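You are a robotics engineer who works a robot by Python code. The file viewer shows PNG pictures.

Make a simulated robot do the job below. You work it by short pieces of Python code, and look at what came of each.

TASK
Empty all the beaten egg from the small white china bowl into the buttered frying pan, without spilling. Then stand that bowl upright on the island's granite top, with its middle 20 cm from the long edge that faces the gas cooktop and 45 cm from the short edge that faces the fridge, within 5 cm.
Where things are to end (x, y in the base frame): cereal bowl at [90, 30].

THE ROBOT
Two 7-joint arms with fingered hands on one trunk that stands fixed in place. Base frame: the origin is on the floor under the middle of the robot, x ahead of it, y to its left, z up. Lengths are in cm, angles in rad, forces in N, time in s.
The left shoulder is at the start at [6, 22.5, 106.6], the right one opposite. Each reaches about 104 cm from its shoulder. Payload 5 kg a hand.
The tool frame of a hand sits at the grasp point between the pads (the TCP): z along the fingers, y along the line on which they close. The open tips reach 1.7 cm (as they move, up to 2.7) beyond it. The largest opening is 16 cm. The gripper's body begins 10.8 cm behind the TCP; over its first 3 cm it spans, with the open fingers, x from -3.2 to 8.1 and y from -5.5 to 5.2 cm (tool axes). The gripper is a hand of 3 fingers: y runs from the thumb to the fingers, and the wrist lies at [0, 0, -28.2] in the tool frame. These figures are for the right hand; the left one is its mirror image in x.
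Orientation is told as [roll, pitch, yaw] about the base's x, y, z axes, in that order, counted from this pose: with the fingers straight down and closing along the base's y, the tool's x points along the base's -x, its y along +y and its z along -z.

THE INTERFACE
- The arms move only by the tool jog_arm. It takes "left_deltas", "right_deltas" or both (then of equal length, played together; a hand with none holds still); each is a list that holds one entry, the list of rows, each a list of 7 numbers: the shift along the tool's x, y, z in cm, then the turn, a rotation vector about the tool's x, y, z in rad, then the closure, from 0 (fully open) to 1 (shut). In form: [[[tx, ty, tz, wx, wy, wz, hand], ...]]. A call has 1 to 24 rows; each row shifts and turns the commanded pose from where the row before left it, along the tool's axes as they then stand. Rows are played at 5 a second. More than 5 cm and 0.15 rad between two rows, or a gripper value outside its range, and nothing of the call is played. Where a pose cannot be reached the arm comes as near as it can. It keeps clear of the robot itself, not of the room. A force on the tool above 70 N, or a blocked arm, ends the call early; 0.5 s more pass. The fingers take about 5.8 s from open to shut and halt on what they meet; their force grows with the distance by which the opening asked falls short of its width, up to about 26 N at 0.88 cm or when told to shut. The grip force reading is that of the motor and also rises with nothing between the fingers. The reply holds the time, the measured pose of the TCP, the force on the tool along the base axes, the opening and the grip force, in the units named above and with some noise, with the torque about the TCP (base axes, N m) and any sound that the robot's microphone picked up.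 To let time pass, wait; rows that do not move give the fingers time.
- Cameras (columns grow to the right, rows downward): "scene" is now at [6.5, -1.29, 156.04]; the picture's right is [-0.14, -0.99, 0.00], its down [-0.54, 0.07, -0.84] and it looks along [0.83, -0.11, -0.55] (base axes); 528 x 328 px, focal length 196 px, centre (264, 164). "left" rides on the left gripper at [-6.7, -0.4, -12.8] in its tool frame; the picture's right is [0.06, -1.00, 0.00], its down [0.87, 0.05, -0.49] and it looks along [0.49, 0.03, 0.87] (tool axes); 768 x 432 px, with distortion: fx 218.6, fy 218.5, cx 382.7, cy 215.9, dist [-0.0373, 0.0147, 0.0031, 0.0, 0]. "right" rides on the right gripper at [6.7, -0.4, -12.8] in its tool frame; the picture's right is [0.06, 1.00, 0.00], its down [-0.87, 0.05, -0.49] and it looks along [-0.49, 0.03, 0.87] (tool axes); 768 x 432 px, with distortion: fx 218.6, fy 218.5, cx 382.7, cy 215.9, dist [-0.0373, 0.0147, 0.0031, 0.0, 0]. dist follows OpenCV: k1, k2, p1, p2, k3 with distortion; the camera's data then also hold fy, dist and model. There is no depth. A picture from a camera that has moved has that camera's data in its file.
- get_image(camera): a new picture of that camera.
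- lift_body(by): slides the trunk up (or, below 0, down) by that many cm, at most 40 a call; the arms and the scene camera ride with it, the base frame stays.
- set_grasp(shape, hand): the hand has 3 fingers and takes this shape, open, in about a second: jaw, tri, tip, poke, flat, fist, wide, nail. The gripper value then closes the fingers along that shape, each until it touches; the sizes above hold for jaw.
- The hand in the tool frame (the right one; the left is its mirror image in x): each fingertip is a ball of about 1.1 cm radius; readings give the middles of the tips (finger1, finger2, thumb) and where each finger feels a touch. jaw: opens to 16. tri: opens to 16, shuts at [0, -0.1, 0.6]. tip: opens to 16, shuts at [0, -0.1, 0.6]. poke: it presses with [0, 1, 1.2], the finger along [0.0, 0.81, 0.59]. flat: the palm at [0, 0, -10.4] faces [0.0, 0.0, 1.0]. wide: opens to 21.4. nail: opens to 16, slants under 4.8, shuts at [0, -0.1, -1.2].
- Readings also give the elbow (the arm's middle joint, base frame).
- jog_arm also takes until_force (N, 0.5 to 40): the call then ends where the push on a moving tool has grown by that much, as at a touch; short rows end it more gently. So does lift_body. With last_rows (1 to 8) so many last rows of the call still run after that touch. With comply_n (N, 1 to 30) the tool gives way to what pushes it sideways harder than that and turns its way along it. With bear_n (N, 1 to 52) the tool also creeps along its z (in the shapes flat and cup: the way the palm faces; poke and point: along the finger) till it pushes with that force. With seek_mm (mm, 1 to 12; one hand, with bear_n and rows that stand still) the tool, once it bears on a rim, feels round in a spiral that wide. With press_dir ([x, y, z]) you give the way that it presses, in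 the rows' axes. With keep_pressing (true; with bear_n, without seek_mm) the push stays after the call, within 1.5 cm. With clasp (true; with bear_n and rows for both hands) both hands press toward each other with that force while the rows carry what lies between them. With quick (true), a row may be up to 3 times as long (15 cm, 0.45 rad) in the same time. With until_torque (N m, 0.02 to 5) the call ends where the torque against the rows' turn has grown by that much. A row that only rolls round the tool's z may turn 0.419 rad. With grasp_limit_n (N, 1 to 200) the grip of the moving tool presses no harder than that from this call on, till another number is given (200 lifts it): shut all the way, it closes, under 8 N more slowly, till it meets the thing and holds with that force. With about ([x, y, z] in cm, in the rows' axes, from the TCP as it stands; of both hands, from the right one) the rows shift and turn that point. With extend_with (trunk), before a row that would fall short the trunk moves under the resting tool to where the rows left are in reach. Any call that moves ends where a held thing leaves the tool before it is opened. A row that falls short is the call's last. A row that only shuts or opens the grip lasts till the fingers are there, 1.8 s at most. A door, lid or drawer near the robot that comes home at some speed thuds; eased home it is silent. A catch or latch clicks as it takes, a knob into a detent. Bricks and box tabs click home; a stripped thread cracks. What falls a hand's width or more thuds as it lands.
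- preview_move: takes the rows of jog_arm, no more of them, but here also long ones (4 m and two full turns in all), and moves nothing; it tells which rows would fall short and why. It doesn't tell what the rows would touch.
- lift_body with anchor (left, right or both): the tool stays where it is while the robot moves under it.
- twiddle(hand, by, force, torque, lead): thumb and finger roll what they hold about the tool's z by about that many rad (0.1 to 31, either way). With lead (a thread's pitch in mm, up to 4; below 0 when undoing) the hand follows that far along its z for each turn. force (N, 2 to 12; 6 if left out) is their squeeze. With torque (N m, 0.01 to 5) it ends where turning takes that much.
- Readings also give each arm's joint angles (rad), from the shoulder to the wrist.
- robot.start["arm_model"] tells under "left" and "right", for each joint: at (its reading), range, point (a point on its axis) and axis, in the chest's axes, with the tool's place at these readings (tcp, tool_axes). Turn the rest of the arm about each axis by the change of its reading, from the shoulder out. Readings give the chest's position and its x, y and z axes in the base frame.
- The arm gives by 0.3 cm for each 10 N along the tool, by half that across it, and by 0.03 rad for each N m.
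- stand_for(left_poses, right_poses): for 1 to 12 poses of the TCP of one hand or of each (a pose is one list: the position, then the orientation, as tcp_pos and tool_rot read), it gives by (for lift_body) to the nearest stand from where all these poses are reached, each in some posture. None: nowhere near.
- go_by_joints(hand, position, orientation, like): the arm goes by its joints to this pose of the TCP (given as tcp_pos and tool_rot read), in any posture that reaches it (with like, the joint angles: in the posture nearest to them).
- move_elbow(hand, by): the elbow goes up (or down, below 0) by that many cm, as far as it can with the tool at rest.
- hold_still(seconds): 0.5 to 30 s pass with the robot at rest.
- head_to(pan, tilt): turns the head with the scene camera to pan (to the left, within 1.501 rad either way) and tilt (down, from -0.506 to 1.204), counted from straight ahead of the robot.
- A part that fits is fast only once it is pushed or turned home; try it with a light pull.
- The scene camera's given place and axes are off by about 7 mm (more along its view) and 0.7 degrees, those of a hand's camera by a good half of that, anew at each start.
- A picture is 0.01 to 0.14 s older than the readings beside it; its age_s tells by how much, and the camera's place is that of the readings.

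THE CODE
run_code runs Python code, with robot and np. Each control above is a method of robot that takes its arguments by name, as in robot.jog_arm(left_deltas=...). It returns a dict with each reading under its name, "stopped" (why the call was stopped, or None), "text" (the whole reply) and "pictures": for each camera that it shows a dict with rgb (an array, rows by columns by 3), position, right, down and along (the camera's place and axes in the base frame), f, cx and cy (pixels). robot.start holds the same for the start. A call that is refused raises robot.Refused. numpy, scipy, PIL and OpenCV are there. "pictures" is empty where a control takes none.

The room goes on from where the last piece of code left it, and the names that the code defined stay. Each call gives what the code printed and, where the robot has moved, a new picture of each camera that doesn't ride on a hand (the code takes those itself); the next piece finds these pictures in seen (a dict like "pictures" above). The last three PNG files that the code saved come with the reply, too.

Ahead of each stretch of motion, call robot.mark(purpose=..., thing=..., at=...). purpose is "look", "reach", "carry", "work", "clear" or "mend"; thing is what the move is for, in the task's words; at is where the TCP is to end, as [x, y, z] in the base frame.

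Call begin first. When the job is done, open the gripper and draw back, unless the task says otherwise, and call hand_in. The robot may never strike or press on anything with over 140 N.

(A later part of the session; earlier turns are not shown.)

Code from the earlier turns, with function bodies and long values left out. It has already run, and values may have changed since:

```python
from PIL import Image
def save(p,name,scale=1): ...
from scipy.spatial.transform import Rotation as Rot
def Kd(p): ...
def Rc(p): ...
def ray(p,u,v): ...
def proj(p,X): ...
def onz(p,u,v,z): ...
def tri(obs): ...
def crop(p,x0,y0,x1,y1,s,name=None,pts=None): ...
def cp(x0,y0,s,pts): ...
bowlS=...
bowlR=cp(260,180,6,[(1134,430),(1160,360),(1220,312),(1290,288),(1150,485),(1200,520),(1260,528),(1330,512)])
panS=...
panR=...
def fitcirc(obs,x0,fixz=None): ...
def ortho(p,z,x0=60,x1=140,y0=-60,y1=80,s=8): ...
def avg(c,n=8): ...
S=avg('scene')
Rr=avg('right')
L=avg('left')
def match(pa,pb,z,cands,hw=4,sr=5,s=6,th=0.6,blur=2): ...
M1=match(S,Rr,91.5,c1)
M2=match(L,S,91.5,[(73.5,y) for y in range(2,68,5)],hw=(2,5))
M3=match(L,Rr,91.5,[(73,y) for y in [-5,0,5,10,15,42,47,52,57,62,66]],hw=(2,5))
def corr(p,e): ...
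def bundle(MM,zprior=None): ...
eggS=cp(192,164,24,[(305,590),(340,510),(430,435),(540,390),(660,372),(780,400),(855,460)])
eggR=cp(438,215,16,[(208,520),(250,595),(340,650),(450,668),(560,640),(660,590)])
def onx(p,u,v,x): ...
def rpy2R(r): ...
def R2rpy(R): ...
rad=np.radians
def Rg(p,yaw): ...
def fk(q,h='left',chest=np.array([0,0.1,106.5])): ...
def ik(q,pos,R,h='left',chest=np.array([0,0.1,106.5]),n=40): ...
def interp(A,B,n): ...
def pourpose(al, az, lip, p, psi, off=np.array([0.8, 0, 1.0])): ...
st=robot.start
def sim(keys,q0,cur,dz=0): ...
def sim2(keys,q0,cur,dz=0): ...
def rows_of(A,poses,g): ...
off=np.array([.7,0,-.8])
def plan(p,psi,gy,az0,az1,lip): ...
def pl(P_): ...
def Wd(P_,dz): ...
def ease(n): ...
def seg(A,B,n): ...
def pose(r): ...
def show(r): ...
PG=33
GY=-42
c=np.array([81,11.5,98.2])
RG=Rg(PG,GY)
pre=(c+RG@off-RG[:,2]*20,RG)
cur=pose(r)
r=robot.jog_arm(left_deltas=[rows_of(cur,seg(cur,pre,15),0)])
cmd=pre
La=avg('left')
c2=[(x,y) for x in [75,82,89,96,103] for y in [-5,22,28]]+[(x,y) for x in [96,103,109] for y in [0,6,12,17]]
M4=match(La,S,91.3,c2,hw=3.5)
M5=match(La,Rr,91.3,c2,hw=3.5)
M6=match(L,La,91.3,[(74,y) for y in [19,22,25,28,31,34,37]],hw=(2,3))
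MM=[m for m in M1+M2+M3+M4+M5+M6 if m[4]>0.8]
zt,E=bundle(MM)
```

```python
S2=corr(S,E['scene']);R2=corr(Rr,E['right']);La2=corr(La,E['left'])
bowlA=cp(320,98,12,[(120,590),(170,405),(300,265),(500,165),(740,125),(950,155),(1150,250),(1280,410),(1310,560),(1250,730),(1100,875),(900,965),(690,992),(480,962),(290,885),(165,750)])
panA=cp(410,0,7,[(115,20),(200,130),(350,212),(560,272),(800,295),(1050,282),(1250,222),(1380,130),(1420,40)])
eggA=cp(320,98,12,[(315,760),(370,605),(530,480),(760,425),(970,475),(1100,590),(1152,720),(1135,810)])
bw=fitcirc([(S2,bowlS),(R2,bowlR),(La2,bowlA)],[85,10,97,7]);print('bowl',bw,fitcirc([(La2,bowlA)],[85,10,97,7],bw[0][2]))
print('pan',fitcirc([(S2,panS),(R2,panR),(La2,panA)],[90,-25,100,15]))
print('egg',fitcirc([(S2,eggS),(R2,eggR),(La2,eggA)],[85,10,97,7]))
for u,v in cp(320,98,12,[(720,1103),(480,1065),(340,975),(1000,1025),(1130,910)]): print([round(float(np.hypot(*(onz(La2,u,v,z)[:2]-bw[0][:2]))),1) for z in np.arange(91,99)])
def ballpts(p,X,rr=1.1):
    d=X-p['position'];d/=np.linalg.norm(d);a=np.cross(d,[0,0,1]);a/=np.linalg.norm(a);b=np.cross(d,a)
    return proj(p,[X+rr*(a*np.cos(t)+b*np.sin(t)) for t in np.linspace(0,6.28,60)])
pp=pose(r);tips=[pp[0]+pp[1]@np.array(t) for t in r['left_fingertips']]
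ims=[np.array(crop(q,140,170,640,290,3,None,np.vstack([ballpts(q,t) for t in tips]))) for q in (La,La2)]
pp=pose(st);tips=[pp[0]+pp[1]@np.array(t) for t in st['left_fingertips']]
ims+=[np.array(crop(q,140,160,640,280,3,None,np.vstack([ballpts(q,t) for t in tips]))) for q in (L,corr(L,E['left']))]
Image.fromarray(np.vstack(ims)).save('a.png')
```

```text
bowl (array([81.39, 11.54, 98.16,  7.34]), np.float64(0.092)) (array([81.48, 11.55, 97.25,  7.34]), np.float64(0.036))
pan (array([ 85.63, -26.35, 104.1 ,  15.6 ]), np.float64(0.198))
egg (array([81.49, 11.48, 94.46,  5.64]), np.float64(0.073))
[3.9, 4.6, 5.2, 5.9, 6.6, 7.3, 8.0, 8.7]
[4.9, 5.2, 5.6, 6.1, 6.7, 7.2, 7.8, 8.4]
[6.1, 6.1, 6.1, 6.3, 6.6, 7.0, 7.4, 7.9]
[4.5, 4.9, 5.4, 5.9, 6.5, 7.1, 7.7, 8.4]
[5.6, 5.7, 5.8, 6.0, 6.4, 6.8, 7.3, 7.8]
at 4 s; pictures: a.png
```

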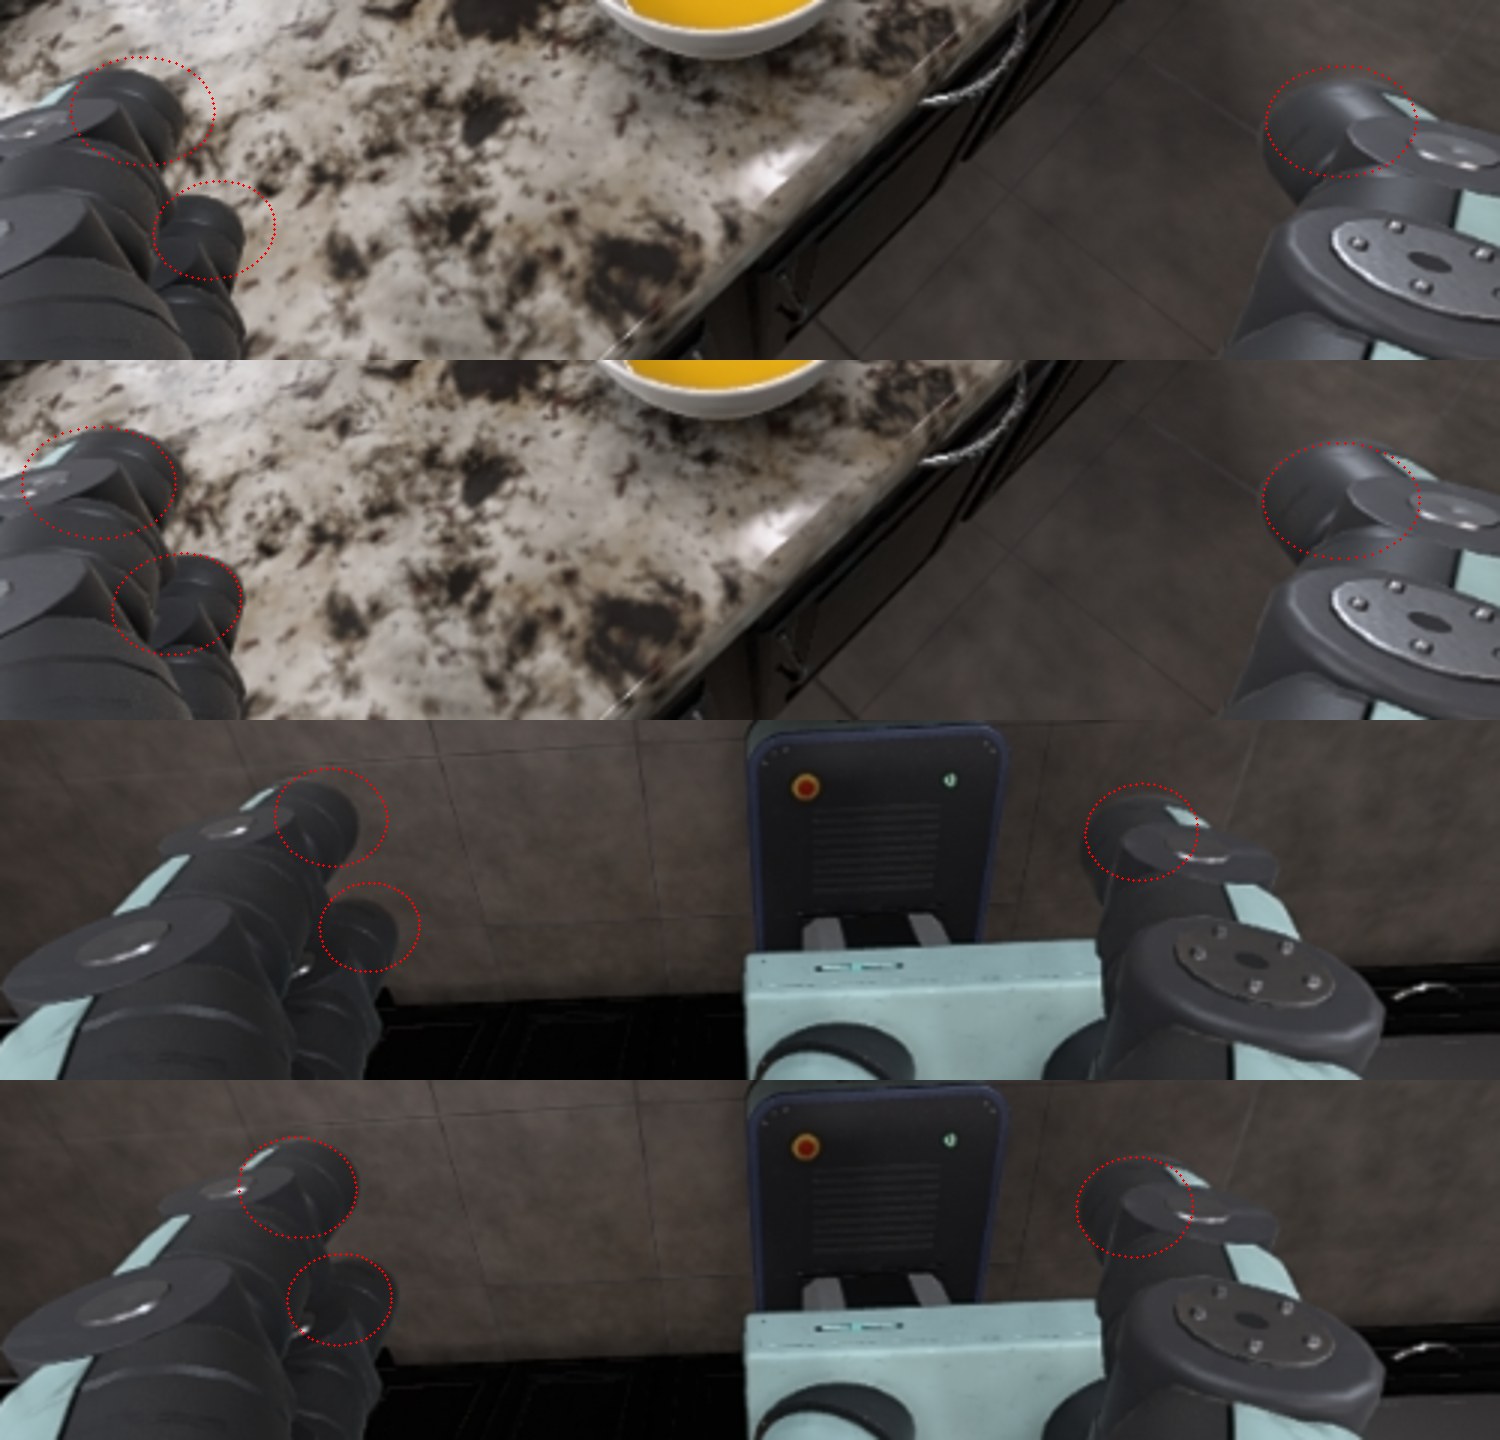

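```python
def intool(p,P_,u,v,x):
    o,w=ray(p,u,v);o=P_[1].T@(o-P_[0]);w=P_[1].T@w;return o+w*(x-o[0])/w[0]
L2=corr(L,E['left'])
for p_,P_,pts in [(L2,pose(st),[(1115,480,-1.5),(1078,410,-1.3),(362,470,-2.9),(435,393,-2.75)]),(La2,pose(r),[(1234,515,-1.5),(1250,442,-1.3),(247,505,-2.9),(305,423,-2.75)])]:
    print([intool(p_,P_,u/2,v/2,x).round(1) for u,v,x in pts])
from scipy.optimize import linprog,brentq
from scipy.interpolate import PchipInterpolator
dd=np.linspace(0.15,6.5,200);rr=PchipInterpolator([0.15,1,2,3,3.7,5,6.5],[7.33,7.12,6.75,6.28,5.87,5.0,3.4])(dd)
def contacts(p,ox,oz):
    R=Rg(p,0);T=R@np.array([ox,0,oz]);out=[]
    for fx,sg in [(-1.5,1),(1.5,1),(0,-1)]:
        def cl(yt):
            J=np.array([[yt,.6],[yt-.5,-1.8],[yt-1.8,-5.5]]);s=np.linspace(0,2,81)
            y=np.interp(s,[0,1,2],J[:,0]);z=np.interp(s,[0,1,2],J[:,1])
            X=T+np.c_[np.full(81,fx),sg*y,z]@R.T;rho=np.hypot(X[:,0],X[:,1])
            D=np.hypot(rho[:,None]-rr,X[:,2:3]+dd);i,j=np.unravel_index(D.argmin(),D.shape)
            B=np.r_[X[i,:2]/rho[i]*rr[j],-dd[j]]
            return D[i,j]-1.25,B,(B-X[i])/D[i,j],z[i]
        y=12
        while cl(y)[0]>0 and y>3:y-=.25
        if y<=3:return None
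        yt=brentq(lambda y:cl(y)[0],y,y+.25);out.append((yt,)+cl(yt)[1:])
    return out
def needmu(C,g,F=15,W=4.5):
    com=np.array([0,0,-4.])
    def ok(mu):
        cols=[];th=[]
        for k,(yt,B,n,_) in enumerate(C):
            a=np.cross(n,[0,0,1]);a/=np.linalg.norm(a);b=np.cross(n,a)
            for t in np.arange(12)*np.pi/6:
                f=n+mu*(a*np.cos(t)+b*np.sin(t));cols.append(np.r_[f,np.cross(B-com,f),(k==2)*abs(f[1])])
        return linprog(np.zeros(36),A_eq=np.array(cols).T,b_eq=np.r_[-W*g,0,0,0,F]).status==0
    lo,hi=0,1.5
    for _ in range(7):
        m=(lo+hi)/2
        if ok(m):hi=m
        else:lo=m
    return round(hi,2)
def gv(al,psi=43): return np.array([np.sin(rad(al))*np.sin(rad(psi)),-np.sin(rad(al))*np.cos(rad(psi)),-np.cos(rad(al))])
for ox in [0.3,0.8,1.3,1.8]:
    for oz in [-2,-1,0,1]:
        C=contacts(33,ox,oz)
        if C: print(ox,oz,[needmu(C,gv(a)) for a in (0,50,100)],' | '.join('%.1f %s n%s z%.1f'%(c_[0],c_[1][[0,2]].round(1),c_[2][[0,2]].round(2),c_[3]) for c_ in C))
```

```text
[array([-1.5, -7.1, -5.7]), array([-1.3, -8.4, -2.5]), array([-2.9,  6.4, -6.3]), array([-2.7,  7.8, -2.6])]
[array([-1.5, -8.4, -6.7]), array([ -1.3, -11.2,  -4.1]), array([-2.9,  7.6, -7.1]), array([-2.8, 10. , -3.8])]
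0.3 0 [1.17, 0.43, 0.47] 8.2 [ 1.  -0.2] n[-0.1  -0.66] z0.6 | 8.8 [-2.7 -0.2] n[ 0.36 -0.02] z-2.5 | 8.8 [-0.7 -0.2] n[ 0.09 -0.23] z-0.7
0.3 1 [0.87, 0.54, 0.49] 8.4 [ 1.2 -0.2] n[-0.14 -0.54] z-0.1 | 9.1 [-2.7 -0.2] n[ 0.36 -0.03] z-3.6 | 9.0 [-0.9 -0.2] n[ 0.12 -0.39] z-2.1
0.8 -1 [1.5, 0.4, 0.43] 8.1 [ 0.  -0.2] n[-0.   -0.76] z0.6 | 8.3 [-2.7 -0.4] n[0.37 0.21] z-1.3 | 8.6 [-1.3 -0.2] n[ 0.17 -0.12] z-0.2
0.8 0 [0.8, 0.46, 0.46] 8.5 [ 0.5 -0.2] n[-0.07 -0.46] z0.3 | 8.6 [-3.2 -0.2] n[0.44 0.11] z-3.0 | 8.8 [-1.2 -0.2] n[ 0.17 -0.11] z-1.2
0.8 1 [0.8, 0.5, 0.49] 8.7 [ 0.6 -0.2] n[-0.07 -0.44] z-0.7 | 9.0 [-3.2 -0.2] n[0.44 0.11] z-4.0 | 9.1 [-1.6 -0.2] n[ 0.2  -0.29] z-2.6
1.3 -2 [1.5, 0.48, 0.52] 7.9 [-1.  -0.2] n[ 0.07 -0.86] z0.6 | 7.8 [-2.9 -0.8] n[0.39 0.27] z-0.2 | 8.4 [-1.8 -0.2] n[0.25 0.01] z0.3
1.3 -1 [0.95, 0.48, 0.55] 8.5 [-0.2 -0.2] n[ 0.02 -0.43] z0.6 | 8.0 [-2.9 -0.8] n[0.39 0.26] z-1.3 | 8.6 [-1.8 -0.2] n[0.25 0.  ] z-0.7
1.3 0 [0.82, 0.55, 0.55] 8.7 [-0.1 -0.2] n[ 0.01 -0.36] z-0.2 | 8.4 [-3.7 -0.3] n[0.49 0.2 ] z-3.3 | 8.8 [-2.1 -0.2] n[ 0.28 -0.15] z-2.1
1.3 1 [0.8, 0.54, 0.54] 8.9 [-0.1 -0.2] n[ 0.01 -0.34] z-1.2 | 8.7 [-3.7 -0.3] n[0.49 0.22] z-4.3 | 9.2 [-2.1 -0.2] n[ 0.28 -0.16] z-3.1
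1.8 -2 [1.5, 0.79, 0.71] 8.3 [-1.2 -0.2] n[ 0.14 -0.53] z0.6 | 7.6 [-3.1 -1.2] n[0.42 0.3 ] z-0.2 | 8.3 [-2.4 -0.2] n[0.32 0.14] z-0.2
1.8 -1 [0.83, 0.48, 0.74] 8.6 [-0.6 -0.2] n[ 0.09 -0.22] z0.3 | 7.8 [-3.1 -1.2] n[0.41 0.32] z-1.1 | 8.5 [-2.4 -0.2] n[0.33 0.13] z-1.2
1.8 0 [0.83, 0.55, 0.7] 8.8 [-0.7 -0.2] n[ 0.09 -0.23] z-0.7 | 8.1 [-3.8 -0.7] n[0.52 0.25] z-3.2 | 8.8 [-2.7 -0.2] n[ 0.36 -0.02] z-2.5
1.8 1 [1.12, 0.69, 0.69] 9.0 [-0.9 -0.2] n[ 0.12 -0.39] z-2.1 | 8.5 [-3.8 -0.8] n[0.51 0.25] z-4.1 | 9.1 [-2.7 -0.2] n[ 0.36 -0.03] z-3.6
at 4 s; pictures: none, as the robot has not moved
```

```python
for p,oxs,ozs in [(5,[2,2.6,3.2],[-3,-2,-1,0]),(12,[2,2.6,3.2],[-3,-2,-1,0]),(20,[2,2.6,3.2],[-3,-2,-1,0]),(50,[-.6,0,.6],[-.5,.5,1.5]),(65,[-.5,0,.5],[0,1])]:
  for ox in oxs:
    for oz in ozs:
        C=contacts(p,ox,oz)
        if C: print(p,ox,oz,[needmu(C,gv(a,48 if p<40 else -90)) for a in (0,50,100)],' | '.join('%.1f %s n%s z%.1f'%(c_[0],c_[1][[0,2]].round(1),c_[2][[0,2]].round(2),c_[3]) for c_ in C))
```

```text
5 2 -3 [0.68, 0.52, 1.03] 8.2 [-2.1 -0.2] n[0.28 0.11] z0.6 | 7.0 [-2.3 -2.7] n[0.32 0.43] z0.6 | 7.8 [-2.2 -1.4] n[0.3  0.34] z0.6
5 2 -2 [0.52, 0.48, 0.9] 8.4 [-1.6 -0.2] n[0.21 0.15] z0.2 | 7.3 [-1.5 -2.8] n[0.22 0.44] z0.5 | 8.0 [-1.7 -1.4] n[0.22 0.36] z0.2
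5 2 -1 [0.52, 0.48, 0.9] 8.7 [-1.6 -0.2] n[0.22 0.15] z-0.8 | 7.5 [-1.6 -2.8] n[0.22 0.44] z-0.5 | 8.2 [-1.7 -1.4] n[0.22 0.35] z-0.8
5 2 0 [0.83, 0.55, 1.14] 8.9 [-2.5 -0.2] n[0.34 0.08] z-2.9 | 7.8 [-2.4 -2.7] n[0.34 0.45] z-2.5 | 8.5 [-2.6 -1.3] n[0.34 0.33] z-2.8
5 2.6 -3 [0.73, 0.54, 1.03] 8.1 [-2.1 -0.6] n[0.29 0.23] z0.6 | 6.7 [-2.3 -3.2] n[0.33 0.5 ] z0.6 | 7.5 [-2.2 -1.9] n[0.3  0.38] z0.6
5 2.6 -2 [0.56, 0.48, 0.89] 8.3 [-1.6 -0.6] n[0.22 0.25] z0.2 | 7.0 [-1.5 -3.3] n[0.22 0.52] z0.5 | 7.7 [-1.6 -2. ] n[0.22 0.38] z0.3
5 2.6 -1 [0.55, 0.48, 0.89] 8.5 [-1.7 -0.6] n[0.22 0.25] z-0.8 | 7.2 [-1.6 -3.3] n[0.22 0.52] z-0.5 | 8.0 [-1.6 -2. ] n[0.22 0.38] z-0.7
5 2.6 0 [0.87, 0.61, 1.12] 8.8 [-2.6 -0.5] n[0.34 0.25] z-2.9 | 7.4 [-2.3 -3.2] n[0.32 0.51] z-2.4 | 8.2 [-2.5 -1.9] n[0.34 0.38] z-2.7
5 3.2 -3 [0.76, 0.59, 1.03] 7.9 [-2.2 -1.1] n[0.29 0.3 ] z0.6 | 6.3 [-2.4 -3.8] n[0.35 0.52] z0.6 | 7.2 [-2.3 -2.4] n[0.31 0.42] z0.6
5 3.2 -2 [0.56, 0.52, 0.81] 8.1 [-1.6 -1.1] n[0.22 0.32] z0.2 | 6.6 [-1.5 -3.9] n[0.23 0.52] z0.6 | 7.5 [-1.6 -2.5] n[0.22 0.43] z0.4
5 3.2 -1 [0.57, 0.52, 0.81] 8.3 [-1.6 -1.1] n[0.22 0.32] z-0.8 | 6.8 [-1.5 -3.9] n[0.22 0.52] z-0.4 | 7.7 [-1.6 -2.5] n[0.22 0.43] z-0.6
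5 3.2 0 [0.82, 0.66, 0.93] 8.6 [-2.5 -1.1] n[0.34 0.3 ] z-2.8 | 7.0 [-1.5 -3.9] n[0.22 0.52] z-1.3 | 7.9 [-2.4 -2.4] n[0.33 0.42] z-2.5
12 2 -3 [0.8, 0.52, 1.07] 8.2 [-2.1 -0.2] n[ 0.28 -0.13] z0.6 | 7.1 [-2.6 -2.4] n[0.36 0.41] z0.6 | 7.8 [-2.4 -1.1] n[0.32 0.31] z0.6
12 2 -2 [0.57, 0.48, 0.95] 8.5 [-1.5 -0.2] n[ 0.21 -0.01] z0.3 | 7.3 [-2.  -2.5] n[0.28 0.43] z0.4 | 8.0 [-1.9 -1.2] n[0.26 0.32] z0.1
12 2 -1 [0.57, 0.48, 0.96] 8.7 [-1.5 -0.2] n[ 0.21 -0.01] z-0.7 | 7.5 [-2.  -2.5] n[0.28 0.43] z-0.7 | 8.2 [-1.9 -1.2] n[0.26 0.31] z-0.9
12 2 0 [0.94, 0.57, 1.15] 8.9 [-2.3 -0.2] n[ 0.31 -0.17] z-2.6 | 7.8 [-2.8 -2.4] n[0.39 0.42] z-2.6 | 8.5 [-2.8 -1. ] n[0.38 0.27] z-2.9
12 2.6 -3 [0.76, 0.57, 1.11] 8.1 [-2.2 -0.3] n[0.3  0.21] z0.6 | 6.7 [-2.7 -2.9] n[0.38 0.47] z0.6 | 7.5 [-2.5 -1.6] n[0.33 0.37] z0.6
12 2.6 -2 [0.63, 0.5, 0.97] 8.3 [-1.8 -0.4] n[0.24 0.21] z0.1 | 7.0 [-2.  -3.1] n[0.28 0.49] z0.5 | 7.8 [-2.  -1.7] n[0.27 0.36] z0.2
12 2.6 -1 [0.62, 0.5, 0.96] 8.5 [-1.8 -0.4] n[0.25 0.21] z-1.0 | 7.2 [-2.  -3.1] n[0.28 0.48] z-0.5 | 8.0 [-2.  -1.7] n[0.26 0.37] z-0.8
12 2.6 0 [0.91, 0.63, 1.21] 8.9 [-2.7 -0.2] n[0.36 0.19] z-3.0 | 7.4 [-2.8 -2.9] n[0.39 0.46] z-2.4 | 8.3 [-2.8 -1.5] n[0.38 0.35] z-2.8
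12 3.2 -3 [0.83, 0.61, 1.12] 7.9 [-2.3 -0.8] n[0.31 0.28] z0.6 | 6.3 [-2.8 -3.4] n[0.4  0.53] z0.6 | 7.2 [-2.6 -2.1] n[0.35 0.4 ] z0.6
12 3.2 -2 [0.67, 0.53, 0.95] 8.1 [-1.9 -0.9] n[0.26 0.27] z0.1 | 6.6 [-2.  -3.7] n[0.29 0.52] z0.6 | 7.5 [-2.  -2.3] n[0.27 0.42] z0.3
12 3.2 -1 [0.67, 0.54, 0.95] 8.4 [-1.9 -0.9] n[0.25 0.28] z-0.9 | 6.8 [-2.  -3.7] n[0.28 0.52] z-0.4 | 7.7 [-2.  -2.3] n[0.27 0.41] z-0.7
12 3.2 0 [0.96, 0.7, 1.18] 8.7 [-2.8 -0.7] n[0.38 0.25] z-3.0 | 7.0 [-2.7 -3.5] n[0.38 0.53] z-2.3 | 8.0 [-2.8 -2.1] n[0.38 0.39] z-2.6
20 2 -3 [1.08, 0.61, 1.01] 8.1 [-2.1 -0.2] n[ 0.26 -0.4 ] z0.6 | 7.1 [-2.9 -2. ] n[0.4  0.37] z0.6 | 7.9 [-2.5 -0.7] n[0.34 0.27] z0.6
20 2 -2 [0.7, 0.46, 0.93] 8.4 [-1.3 -0.2] n[ 0.17 -0.13] z0.6 | 7.4 [-2.4 -2.2] n[0.33 0.4 ] z0.2 | 8.1 [-2.2 -0.9] n[0.3  0.26] z-0.1
20 2 -1 [0.7, 0.46, 0.93] 8.6 [-1.3 -0.2] n[ 0.17 -0.13] z-0.4 | 7.6 [-2.4 -2.2] n[0.34 0.39] z-0.8 | 8.3 [-2.2 -0.9] n[0.3  0.27] z-1.0
20 2 0 [0.87, 0.55, 0.97] 8.9 [-1.3 -0.2] n[ 0.17 -0.12] z-1.4 | 7.8 [-3.2 -1.9] n[0.44 0.39] z-2.7 | 8.6 [-3.1 -0.5] n[0.41 0.23] z-3.1
20 2.6 -3 [0.84, 0.57, 1.16] 8.2 [-2.2 -0.2] n[0.31 0.05] z0.6 | 6.7 [-3.1 -2.5] n[0.43 0.42] z0.6 | 7.6 [-2.7 -1.2] n[0.36 0.31] z0.6
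20 2.6 -2 [0.68, 0.53, 1.05] 8.4 [-2.  -0.2] n[0.27 0.14] z-0.1 | 7.0 [-2.5 -2.8] n[0.35 0.44] z0.4 | 7.8 [-2.4 -1.3] n[0.32 0.34] z0.0
20 2.6 -1 [0.69, 0.53, 1.07] 8.6 [-1.9 -0.2] n[0.26 0.15] z-1.0 | 7.2 [-2.5 -2.7] n[0.34 0.46] z-0.6 | 8.0 [-2.4 -1.3] n[0.32 0.34] z-1.0
20 2.6 0 [1.02, 0.62, 1.24] 8.9 [-2.5 -0.2] n[ 0.34 -0.04] z-2.7 | 7.4 [-3.2 -2.4] n[0.45 0.43] z-2.5 | 8.3 [-3.2 -1. ] n[0.43 0.3 ] z-3.0
20 3.2 -3 [0.86, 0.63, 1.24] 8.0 [-2.4 -0.5] n[0.33 0.22] z0.6 | 6.3 [-3.3 -3. ] n[0.47 0.46] z0.6 | 7.3 [-2.9 -1.7] n[0.39 0.38] z0.6
20 3.2 -2 [0.76, 0.57, 1.07] 8.2 [-2.2 -0.6] n[0.3  0.25] z-0.1 | 6.6 [-2.5 -3.3] n[0.36 0.51] z0.5 | 7.5 [-2.4 -1.9] n[0.33 0.38] z0.2
20 3.2 -1 [0.76, 0.57, 1.07] 8.4 [-2.2 -0.6] n[0.3  0.24] z-1.1 | 6.8 [-2.5 -3.3] n[0.36 0.51] z-0.5 | 7.7 [-2.4 -1.9] n[0.33 0.38] z-0.8
20 3.2 0 [1.07, 0.75, 1.37] 8.7 [-3.1 -0.2] n[0.41 0.21] z-3.2 | 7.0 [-3.2 -3. ] n[0.46 0.47] z-2.4 | 8.0 [-3.3 -1.6] n[0.44 0.37] z-2.9
50 -0.6 0.5 [0.68, 1.27, 1.48] 8.1 [ 2.  -0.2] n[-0.23 -0.53] z0.6 | 8.9 [-1.  -0.2] n[ 0.14 -0.16] z-1.3 | 8.7 [ 0.5 -0.2] n[-0.07 -0.31] z-0.3
50 -0.6 1.5 [0.61, 1.07, 1.21] 8.3 [ 2.1 -0.2] n[-0.25 -0.46] z-0.3 | 9.2 [-1.2 -0.2] n[ 0.15 -0.29] z-2.5 | 8.9 [ 0.5 -0.2] n[-0.06 -0.32] z-1.3
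50 0 -0.5 [1.5, 1.5, 1.5] 7.9 [ 1.1 -0.2] n[-0.08 -0.83] z0.6 | 8.6 [-1.6 -0.2] n[ 0.22 -0.06] z-0.7 | 8.6 [-0.1 -0.2] n[ 0.01 -0.24] z0.3
50 0 0.5 [0.59, 1.0, 1.03] 8.4 [ 1.4 -0.2] n[-0.18 -0.4 ] z0.3 | 8.8 [-1.8 -0.2] n[ 0.24 -0.26] z-2.0 | 8.8 [-0.1 -0.2] n[ 0.02 -0.25] z-0.7
50 0 1.5 [0.66, 1.04, 1.08] 8.6 [ 1.4 -0.2] n[-0.18 -0.41] z-0.7 | 9.2 [-1.8 -0.2] n[ 0.23 -0.21] z-2.9 | 9.0 [-0.3 -0.2] n[ 0.03 -0.42] z-2.0
50 0.6 -0.5 [0.86, 1.5, 1.5] 8.4 [ 0.7 -0.2] n[-0.08 -0.52] z0.6 | 8.5 [-2.2 -0.2] n[ 0.31 -0.01] z-1.1 | 8.7 [-0.7 -0.2] n[ 0.1  -0.19] z-0.1
50 0.6 0.5 [0.55, 0.98, 0.96] 8.6 [ 0.8 -0.2] n[-0.1  -0.35] z-0.1 | 8.8 [-2.4 -0.2] n[ 0.32 -0.18] z-2.4 | 8.9 [-0.7 -0.2] n[ 0.1  -0.17] z-1.1
50 0.6 1.5 [0.54, 0.97, 0.94] 8.8 [ 0.8 -0.2] n[-0.11 -0.33] z-1.1 | 9.1 [-2.4 -0.2] n[ 0.32 -0.13] z-3.3 | 9.1 [-0.9 -0.2] n[ 0.11 -0.34] z-2.4
65 -0.5 0 [0.47, 1.0, 1.2] 8.2 [ 1.8 -0.2] n[-0.23 -0.36] z0.6 | 8.7 [-1.  -0.2] n[ 0.13 -0.17] z-0.5 | 8.6 [ 0.4 -0.2] n[-0.05 -0.25] z0.1
65 -0.5 1 [0.46, 0.96, 1.16] 8.5 [ 1.8 -0.2] n[-0.23 -0.33] z-0.4 | 8.9 [-1.  -0.2] n[ 0.13 -0.14] z-1.5 | 8.8 [ 0.4 -0.2] n[-0.05 -0.26] z-1.0
65 0 0 [0.42, 0.9, 1.03] 8.4 [ 1.3 -0.2] n[-0.18 -0.28] z0.5 | 8.7 [-1.4 -0.2] n[ 0.19 -0.13] z-0.7 | 8.7 [-0.  -0.2] n[ 0.01 -0.21] z-0.1
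65 0 1 [0.47, 0.88, 0.97] 8.6 [ 1.3 -0.2] n[-0.17 -0.29] z-0.5 | 8.9 [-1.5 -0.2] n[ 0.2  -0.26] z-1.9 | 8.9 [-0.1 -0.2] n[ 0.01 -0.22] z-1.1
65 0.5 0 [0.46, 1.0, 1.04] 8.5 [ 0.9 -0.2] n[-0.11 -0.28] z0.2 | 8.6 [-1.9 -0.2] n[ 0.25 -0.1 ] z-0.9 | 8.7 [-0.5 -0.2] n[ 0.07 -0.21] z-0.4
65 0.5 1 [0.43, 0.88, 0.9] 8.8 [ 0.9 -0.2] n[-0.12 -0.26] z-0.7 | 8.8 [-1.9 -0.2] n[ 0.26 -0.23] z-2.1 | 8.9 [-0.5 -0.2] n[ 0.07 -0.18] z-1.3
at 4 s; pictures: none, as the robot has not moved
```

```python
for p in [40,46,52]:
  for ox in [0.2,.6,1.0]:
    for oz in [0,.5,1]:
        C=contacts(p,ox,oz)
        if C: print(p,ox,oz,[needmu(C,gv(a,38),20,w) for a,w in ((0,4.5),(45,4.5),(100,3.2))],' | '.join('%.1f %s n%s z%.1f'%(c_[0],c_[1][[0,2]].round(1),c_[2][[0,2]].round(2),c_[3]) for c_ in C))
off=np.array([.6,0,.5])
for p,psi in [(42,38),(46,38),(46,34),(50,35)]:
    print(p,psi)
    for al in [20,35,45,55,70,85,105]:
        lip=np.array([80.5,-22,106.8+np.interp(al,[20,70],[3.5,0])])
        print(al,[round(float(Wd(pourpose(al,az,lip,p,psi,off),13.3)),1) for az in range(0,-91,-10)])
```

```text
40 0.2 0 [0.93, 0.42, 0.38] 8.2 [ 1.1 -0.2] n[-0.12 -0.61] z0.6 | 8.7 [-2.3 -0.2] n[ 0.31 -0.15] z-2.1 | 8.8 [-0.4 -0.2] n[ 0.06 -0.24] z-0.5
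40 0.2 0.5 [0.67, 0.4, 0.35] 8.3 [ 1.3 -0.2] n[-0.16 -0.47] z0.4 | 8.9 [-2.3 -0.2] n[ 0.31 -0.13] z-2.5 | 8.9 [-0.4 -0.2] n[ 0.05 -0.23] z-1.0
40 0.2 1 [0.66, 0.42, 0.38] 8.5 [ 1.3 -0.2] n[-0.16 -0.46] z-0.1 | 9.1 [-2.3 -0.2] n[ 0.31 -0.16] z-3.1 | 9.0 [-0.4 -0.2] n[ 0.06 -0.25] z-1.5
40 0.6 0 [0.62, 0.39, 0.33] 8.4 [ 0.8 -0.2] n[-0.1  -0.42] z0.5 | 8.7 [-2.7 -0.2] n[ 0.37 -0.04] z-2.4 | 8.8 [-0.9 -0.2] n[ 0.12 -0.18] z-0.8
40 0.6 0.5 [0.61, 0.41, 0.34] 8.5 [ 0.8 -0.2] n[-0.1  -0.41] z0.0 | 8.8 [-2.7 -0.2] n[ 0.37 -0.07] z-2.9 | 8.9 [-0.9 -0.2] n[ 0.12 -0.17] z-1.3
40 0.6 1 [0.61, 0.48, 0.38] 8.6 [ 0.8 -0.2] n[-0.11 -0.4 ] z-0.5 | 9.0 [-2.7 -0.2] n[ 0.37 -0.05] z-3.4 | 9.0 [-1.1 -0.2] n[ 0.14 -0.35] z-2.2
40 1.0 0 [0.6, 0.47, 0.35] 8.6 [ 0.4 -0.2] n[-0.05 -0.36] z0.1 | 8.6 [-3.2 -0.2] n[0.43 0.01] z-2.7 | 8.8 [-1.3 -0.2] n[ 0.18 -0.09] z-1.1
40 1.0 0.5 [0.61, 0.47, 0.36] 8.7 [ 0.4 -0.2] n[-0.05 -0.35] z-0.4 | 8.7 [-3.1 -0.2] n[0.43 0.03] z-3.2 | 8.9 [-1.5 -0.2] n[ 0.2  -0.27] z-2.0
40 1.0 1 [0.59, 0.47, 0.36] 8.8 [ 0.4 -0.2] n[-0.05 -0.34] z-0.8 | 8.9 [-3.2 -0.2] n[0.43 0.  ] z-3.7 | 9.1 [-1.5 -0.2] n[ 0.2  -0.25] z-2.4
46 0.2 0 [0.7, 0.35, 0.27] 8.3 [ 1.2 -0.2] n[-0.14 -0.5 ] z0.6 | 8.7 [-1.9 -0.2] n[ 0.26 -0.04] z-1.5 | 8.7 [-0.4 -0.2] n[ 0.05 -0.25] z-0.4
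46 0.2 0.5 [0.57, 0.46, 0.41] 8.4 [ 1.3 -0.2] n[-0.16 -0.42] z0.2 | 8.9 [-2.1 -0.2] n[ 0.28 -0.19] z-2.3 | 8.8 [-0.4 -0.2] n[ 0.05 -0.24] z-0.9
46 0.2 1 [0.56, 0.43, 0.4] 8.5 [ 1.3 -0.2] n[-0.16 -0.41] z-0.2 | 9.0 [-2.1 -0.2] n[ 0.28 -0.17] z-2.7 | 8.9 [-0.3 -0.2] n[ 0.05 -0.23] z-1.4
46 0.6 0 [0.55, 0.45, 0.41] 8.5 [ 0.8 -0.2] n[-0.1  -0.38] z0.4 | 8.6 [-2.5 -0.2] n[ 0.34 -0.15] z-2.1 | 8.8 [-0.8 -0.2] n[ 0.1  -0.17] z-0.7
46 0.6 0.5 [0.54, 0.43, 0.39] 8.6 [ 0.8 -0.2] n[-0.1  -0.37] z-0.1 | 8.8 [-2.5 -0.2] n[ 0.34 -0.13] z-2.5 | 8.9 [-0.8 -0.2] n[ 0.11 -0.19] z-1.2
46 0.6 1 [0.53, 0.48, 0.39] 8.7 [ 0.8 -0.2] n[-0.11 -0.36] z-0.5 | 9.0 [-2.5 -0.2] n[ 0.34 -0.11] z-3.0 | 9.0 [-1.  -0.2] n[ 0.12 -0.35] z-2.0
46 1.0 0 [0.54, 0.45, 0.39] 8.6 [ 0.4 -0.2] n[-0.05 -0.33] z0.1 | 8.6 [-2.9 -0.2] n[ 0.4  -0.09] z-2.4 | 8.8 [-1.2 -0.2] n[ 0.16 -0.12] z-1.0
46 1.0 0.5 [0.53, 0.43, 0.38] 8.7 [ 0.4 -0.2] n[-0.05 -0.32] z-0.4 | 8.7 [-2.9 -0.2] n[ 0.4  -0.06] z-2.8 | 8.9 [-1.2 -0.2] n[ 0.16 -0.14] z-1.5
46 1.0 1 [0.53, 0.43, 0.38] 8.8 [ 0.4 -0.2] n[-0.05 -0.31] z-0.8 | 8.9 [-2.9 -0.2] n[ 0.39 -0.04] z-3.3 | 9.0 [-1.4 -0.2] n[ 0.18 -0.29] z-2.3
52 0.2 0 [0.53, 0.34, 0.32] 8.4 [ 1.2 -0.2] n[-0.15 -0.38] z0.6 | 8.7 [-1.8 -0.2] n[ 0.25 -0.08] z-1.3 | 8.7 [-0.3 -0.2] n[ 0.04 -0.21] z-0.3
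52 0.2 0.5 [0.52, 0.49, 0.46] 8.5 [ 1.2 -0.2] n[-0.15 -0.37] z0.1 | 8.8 [-1.9 -0.2] n[ 0.26 -0.22] z-2.0 | 8.8 [-0.3 -0.2] n[ 0.04 -0.24] z-0.8
52 0.2 1 [0.49, 0.47, 0.43] 8.6 [ 1.2 -0.2] n[-0.16 -0.36] z-0.4 | 9.0 [-1.9 -0.2] n[ 0.26 -0.2 ] z-2.4 | 8.9 [-0.3 -0.2] n[ 0.04 -0.22] z-1.3
52 0.6 0 [0.49, 0.34, 0.32] 8.5 [ 0.8 -0.2] n[-0.1  -0.34] z0.4 | 8.6 [-2.2 -0.2] n[ 0.3  -0.03] z-1.5 | 8.8 [-0.7 -0.2] n[ 0.1 -0.2] z-0.6
52 0.6 0.5 [0.48, 0.47, 0.46] 8.6 [ 0.8 -0.2] n[-0.1  -0.32] z-0.1 | 8.8 [-2.3 -0.2] n[ 0.31 -0.2 ] z-2.3 | 8.9 [-0.7 -0.2] n[ 0.1  -0.19] z-1.1
52 0.6 1 [0.46, 0.45, 0.43] 8.7 [ 0.8 -0.2] n[-0.11 -0.31] z-0.6 | 8.9 [-2.3 -0.2] n[ 0.31 -0.17] z-2.7 | 9.0 [-0.7 -0.2] n[ 0.09 -0.18] z-1.6
52 1.0 0 [0.49, 0.45, 0.45] 8.6 [ 0.4 -0.2] n[-0.05 -0.29] z0.1 | 8.5 [-2.7 -0.2] n[ 0.37 -0.14] z-2.0 | 8.8 [-1.1 -0.2] n[ 0.15 -0.16] z-0.8
52 1.0 0.5 [0.47, 0.43, 0.42] 8.7 [ 0.4 -0.2] n[-0.05 -0.28] z-0.4 | 8.7 [-2.7 -0.2] n[ 0.37 -0.12] z-2.4 | 8.9 [-1.1 -0.2] n[ 0.15 -0.14] z-1.3
52 1.0 1 [0.52, 0.47, 0.46] 8.8 [ 0.4 -0.2] n[-0.05 -0.3 ] z-0.9 | 8.9 [-2.7 -0.2] n[ 0.37 -0.15] z-3.0 | 9.0 [-1.2 -0.2] n[ 0.16 -0.31] z-2.1
42 38
20 [67.6, 68.6, 70.3, 72.7, 75.6, 78.8, 82.3, 85.9, 89.5, 93.0]
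35 [71.3, 70.9, 71.3, 72.2, 73.8, 75.9, 78.3, 81.1, 84.0, 87.1]
45 [73.9, 72.7, 72.1, 72.1, 72.7, 73.8, 75.5, 77.6, 80.0, 82.7]
55 [76.6, 74.6, 73.0, 72.0, 71.6, 71.8, 72.7, 74.0, 75.9, 78.2]
70 [80.6, 77.5, 74.7, 72.3, 70.4, 69.2, 68.6, 68.9, 69.8, 71.4]
85 [84.5, 80.5, 76.6, 73.0, 69.8, 67.2, 65.4, 64.4, 64.4, 65.3]
105 [88.9, 84.0, 79.1, 74.3, 69.8, 65.8, 62.5, 60.1, 58.9, 58.9]
46 38
20 [69.3, 70.1, 71.6, 73.7, 76.3, 79.3, 82.5, 85.8, 89.1, 92.3]
35 [73.1, 72.6, 72.6, 73.3, 74.5, 76.3, 78.4, 80.8, 83.4, 86.2]
45 [75.7, 74.4, 73.5, 73.2, 73.4, 74.2, 75.5, 77.3, 79.3, 81.7]
55 [78.4, 76.3, 74.5, 73.2, 72.4, 72.3, 72.7, 73.7, 75.2, 77.1]
70 [82.4, 79.2, 76.2, 73.5, 71.3, 69.7, 68.8, 68.5, 69.1, 70.3]
85 [86.2, 82.1, 78.1, 74.3, 70.8, 67.9, 65.7, 64.3, 63.8, 64.3]
105 [90.4, 85.6, 80.6, 75.7, 71.0, 66.7, 63.1, 60.4, 58.7, 58.4]
46 34
20 [69.0, 69.6, 70.8, 72.7, 75.1, 78.0, 81.1, 84.4, 87.8, 91.1]
35 [72.8, 72.0, 71.9, 72.4, 73.4, 75.0, 77.1, 79.5, 82.1, 84.9]
45 [75.4, 73.8, 72.7, 72.2, 72.3, 73.0, 74.3, 76.0, 78.1, 80.6]
55 [78.0, 75.7, 73.7, 72.3, 71.4, 71.1, 71.5, 72.5, 74.0, 76.1]
70 [81.9, 78.5, 75.4, 72.6, 70.3, 68.7, 67.7, 67.5, 68.1, 69.5]
85 [85.6, 81.4, 77.3, 73.4, 69.9, 67.0, 64.8, 63.4, 63.1, 63.7]
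105 [89.7, 84.8, 79.7, 74.8, 70.1, 65.9, 62.4, 59.8, 58.4, 58.2]
50 35
20 [70.9, 71.3, 72.5, 74.1, 76.3, 78.9, 81.7, 84.7, 87.8, 90.8]
35 [74.7, 73.9, 73.6, 73.8, 74.6, 75.9, 77.6, 79.6, 82.0, 84.5]
45 [77.3, 75.7, 74.5, 73.7, 73.5, 73.9, 74.8, 76.1, 77.9, 80.0]
55 [80.0, 77.6, 75.5, 73.8, 72.6, 72.0, 72.0, 72.6, 73.7, 75.4]
70 [83.9, 80.4, 77.2, 74.2, 71.6, 69.6, 68.3, 67.7, 67.8, 68.8]
85 [87.5, 83.3, 79.1, 75.0, 71.3, 68.1, 65.5, 63.7, 62.9, 63.1]
105 [91.4, 86.5, 81.5, 76.5, 71.6, 67.2, 63.4, 60.4, 58.5, 57.9]
at 4 s; pictures: none, as the robot has not moved
```

```python
PG=43;off=np.array([.7,0,.2]);c=np.array([81.45,11.55,98.15]);RG=Rg(PG,GY)
G=(c+RG@off,RG)
robot.mark(purpose='reach',thing='small white china bowl',at=[float(v) for v in G[0]])
r=robot.jog_arm(left_deltas=[rows_of(cmd,seg(cmd,G,13),np.linspace(0,.1,13))]);show(r);cmd=G
print(G[0],R2rpy(G[1]))
Lb=avg('left');Lb2=corr(Lb,E['left'])
def circ(c,R,rad_,n=120):
    t=np.linspace(0,2*np.pi,n,endpoint=False);return c+np.c_[np.cos(t),np.sin(t),0*t]@R.T*rad_
crop(Lb,0,0,768,432,2,'a.png',proj(Lb2,circ(c,np.eye(3),7.34)))
```

```text
time_s: 7.4
left_tcp_pos: [81.25, 11.73, 97.56]
left_tool_rot: [-0.001, -0.819, -0.733]
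left_contact_force: [0.7, -0.2, 1.3]
left_wrist_torque: [-0.02, 0.03, -0.01]
left_opening: 19.6
left_gripper_force: 11.6
left_shape: wide
left_fingertips: [[-1.49, 10.62, -0.37], [1.52, 10.65, -0.39], [0.02, -10.69, -0.5]]
left_joint angles: [-0.063, 0.703, -0.079, 1.494, 0.552, 0.503, 0.072]
left_elbow: [35.27, 30.66, 133.47]
left joints allow a turn about the tool's z of: [4.189, -3.491]
trunk travel left (down, up): [-45.4, 13.6]
chest position: [-0.03, 0.11, 106.48]
chest axes: [[1.0, 0.0, -0.0001], [0.0, 1.0, 0.0], [0.0001, 0.0, 1.0]]
head pan, tilt: [-0.136, 0.581] 
stopped: None
[81.20392386 11.77156795 97.50165274] [ 5.55111512e-17 -8.20304748e-01 -7.33038286e-01]
at 7 s; pictures: scene, a.png
```

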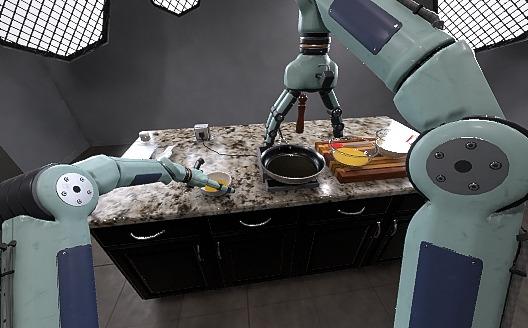

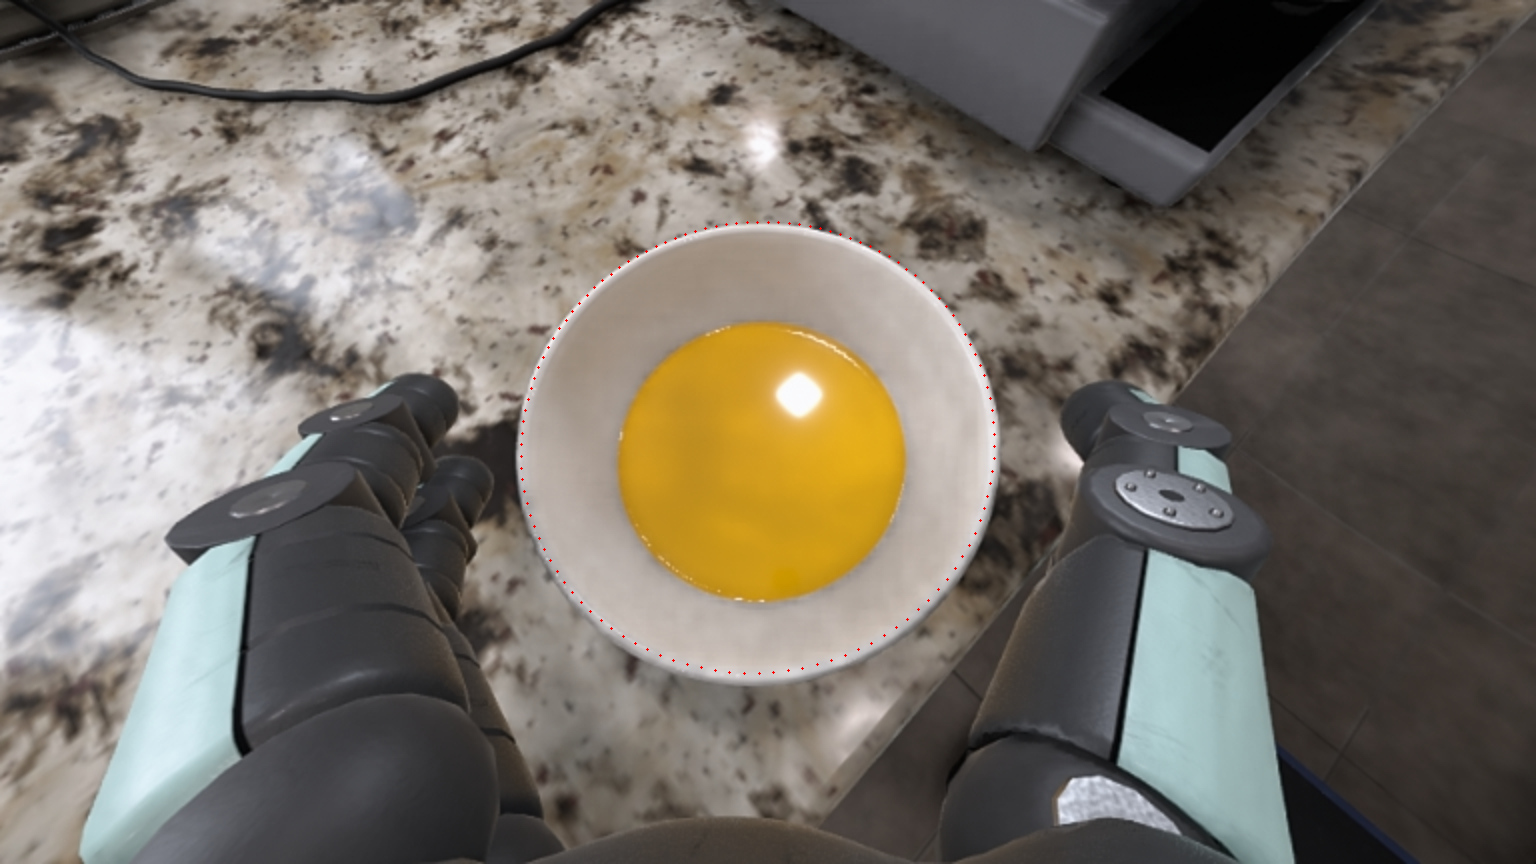

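```python
gs=[.14,.18,.22,.25,.27,.29,.31,.34,.38,.42,.45,.45]
r=robot.jog_arm(left_deltas=[[[0,0,0,0,0,0,g] for g in gs]]);show(r)
Lc=avg('left',4);Lc2=corr(Lc,E['left'])
crop(Lc,0,0,768,432,2,'a.png',proj(Lc2,circ(c,np.eye(3),7.34)))
Rc_=avg('right',4);crop(Rc_,400,170,560,290,8,'b.png')
```

```text
time_s: 11.3
left_tcp_pos: [81.27, 11.71, 97.52]
left_tool_rot: [0.006, -0.819, -0.734]
left_contact_force: [0.1, -0.8, -0.7]
left_mean force: [0.3, -0.14, -0.02]
left_wrist_torque: [0.03, -0.04, 0.0]
left_opening: 14.97
left_gripper_force: 26.0
left_shape: wide
left_fingertips: [[-1.52, 8.34, 0.77], [1.49, 8.31, 0.75], [0.0, -8.21, 0.71]]
left_touch: [[-1.19, 7.56, 0.36], [1.51, 7.51, 0.64], [0.02, -7.21, -1.11]]
left_joint angles: [-0.063, 0.703, -0.079, 1.496, 0.553, 0.497, 0.072]
left_elbow: [35.27, 30.66, 133.47]
left joints allow a turn about the tool's z of: [4.189, -3.491]
trunk travel left (down, up): [-45.4, 13.6]
chest position: [-0.02, 0.11, 106.48]
chest axes: [[1.0, -0.0001, -0.0002], [0.0001, 1.0, 0.0], [0.0002, 0.0, 1.0]]
head pan, tilt: [-0.136, 0.581] 
stopped: None
at 11 s; pictures: scene, a.png, b.png
```

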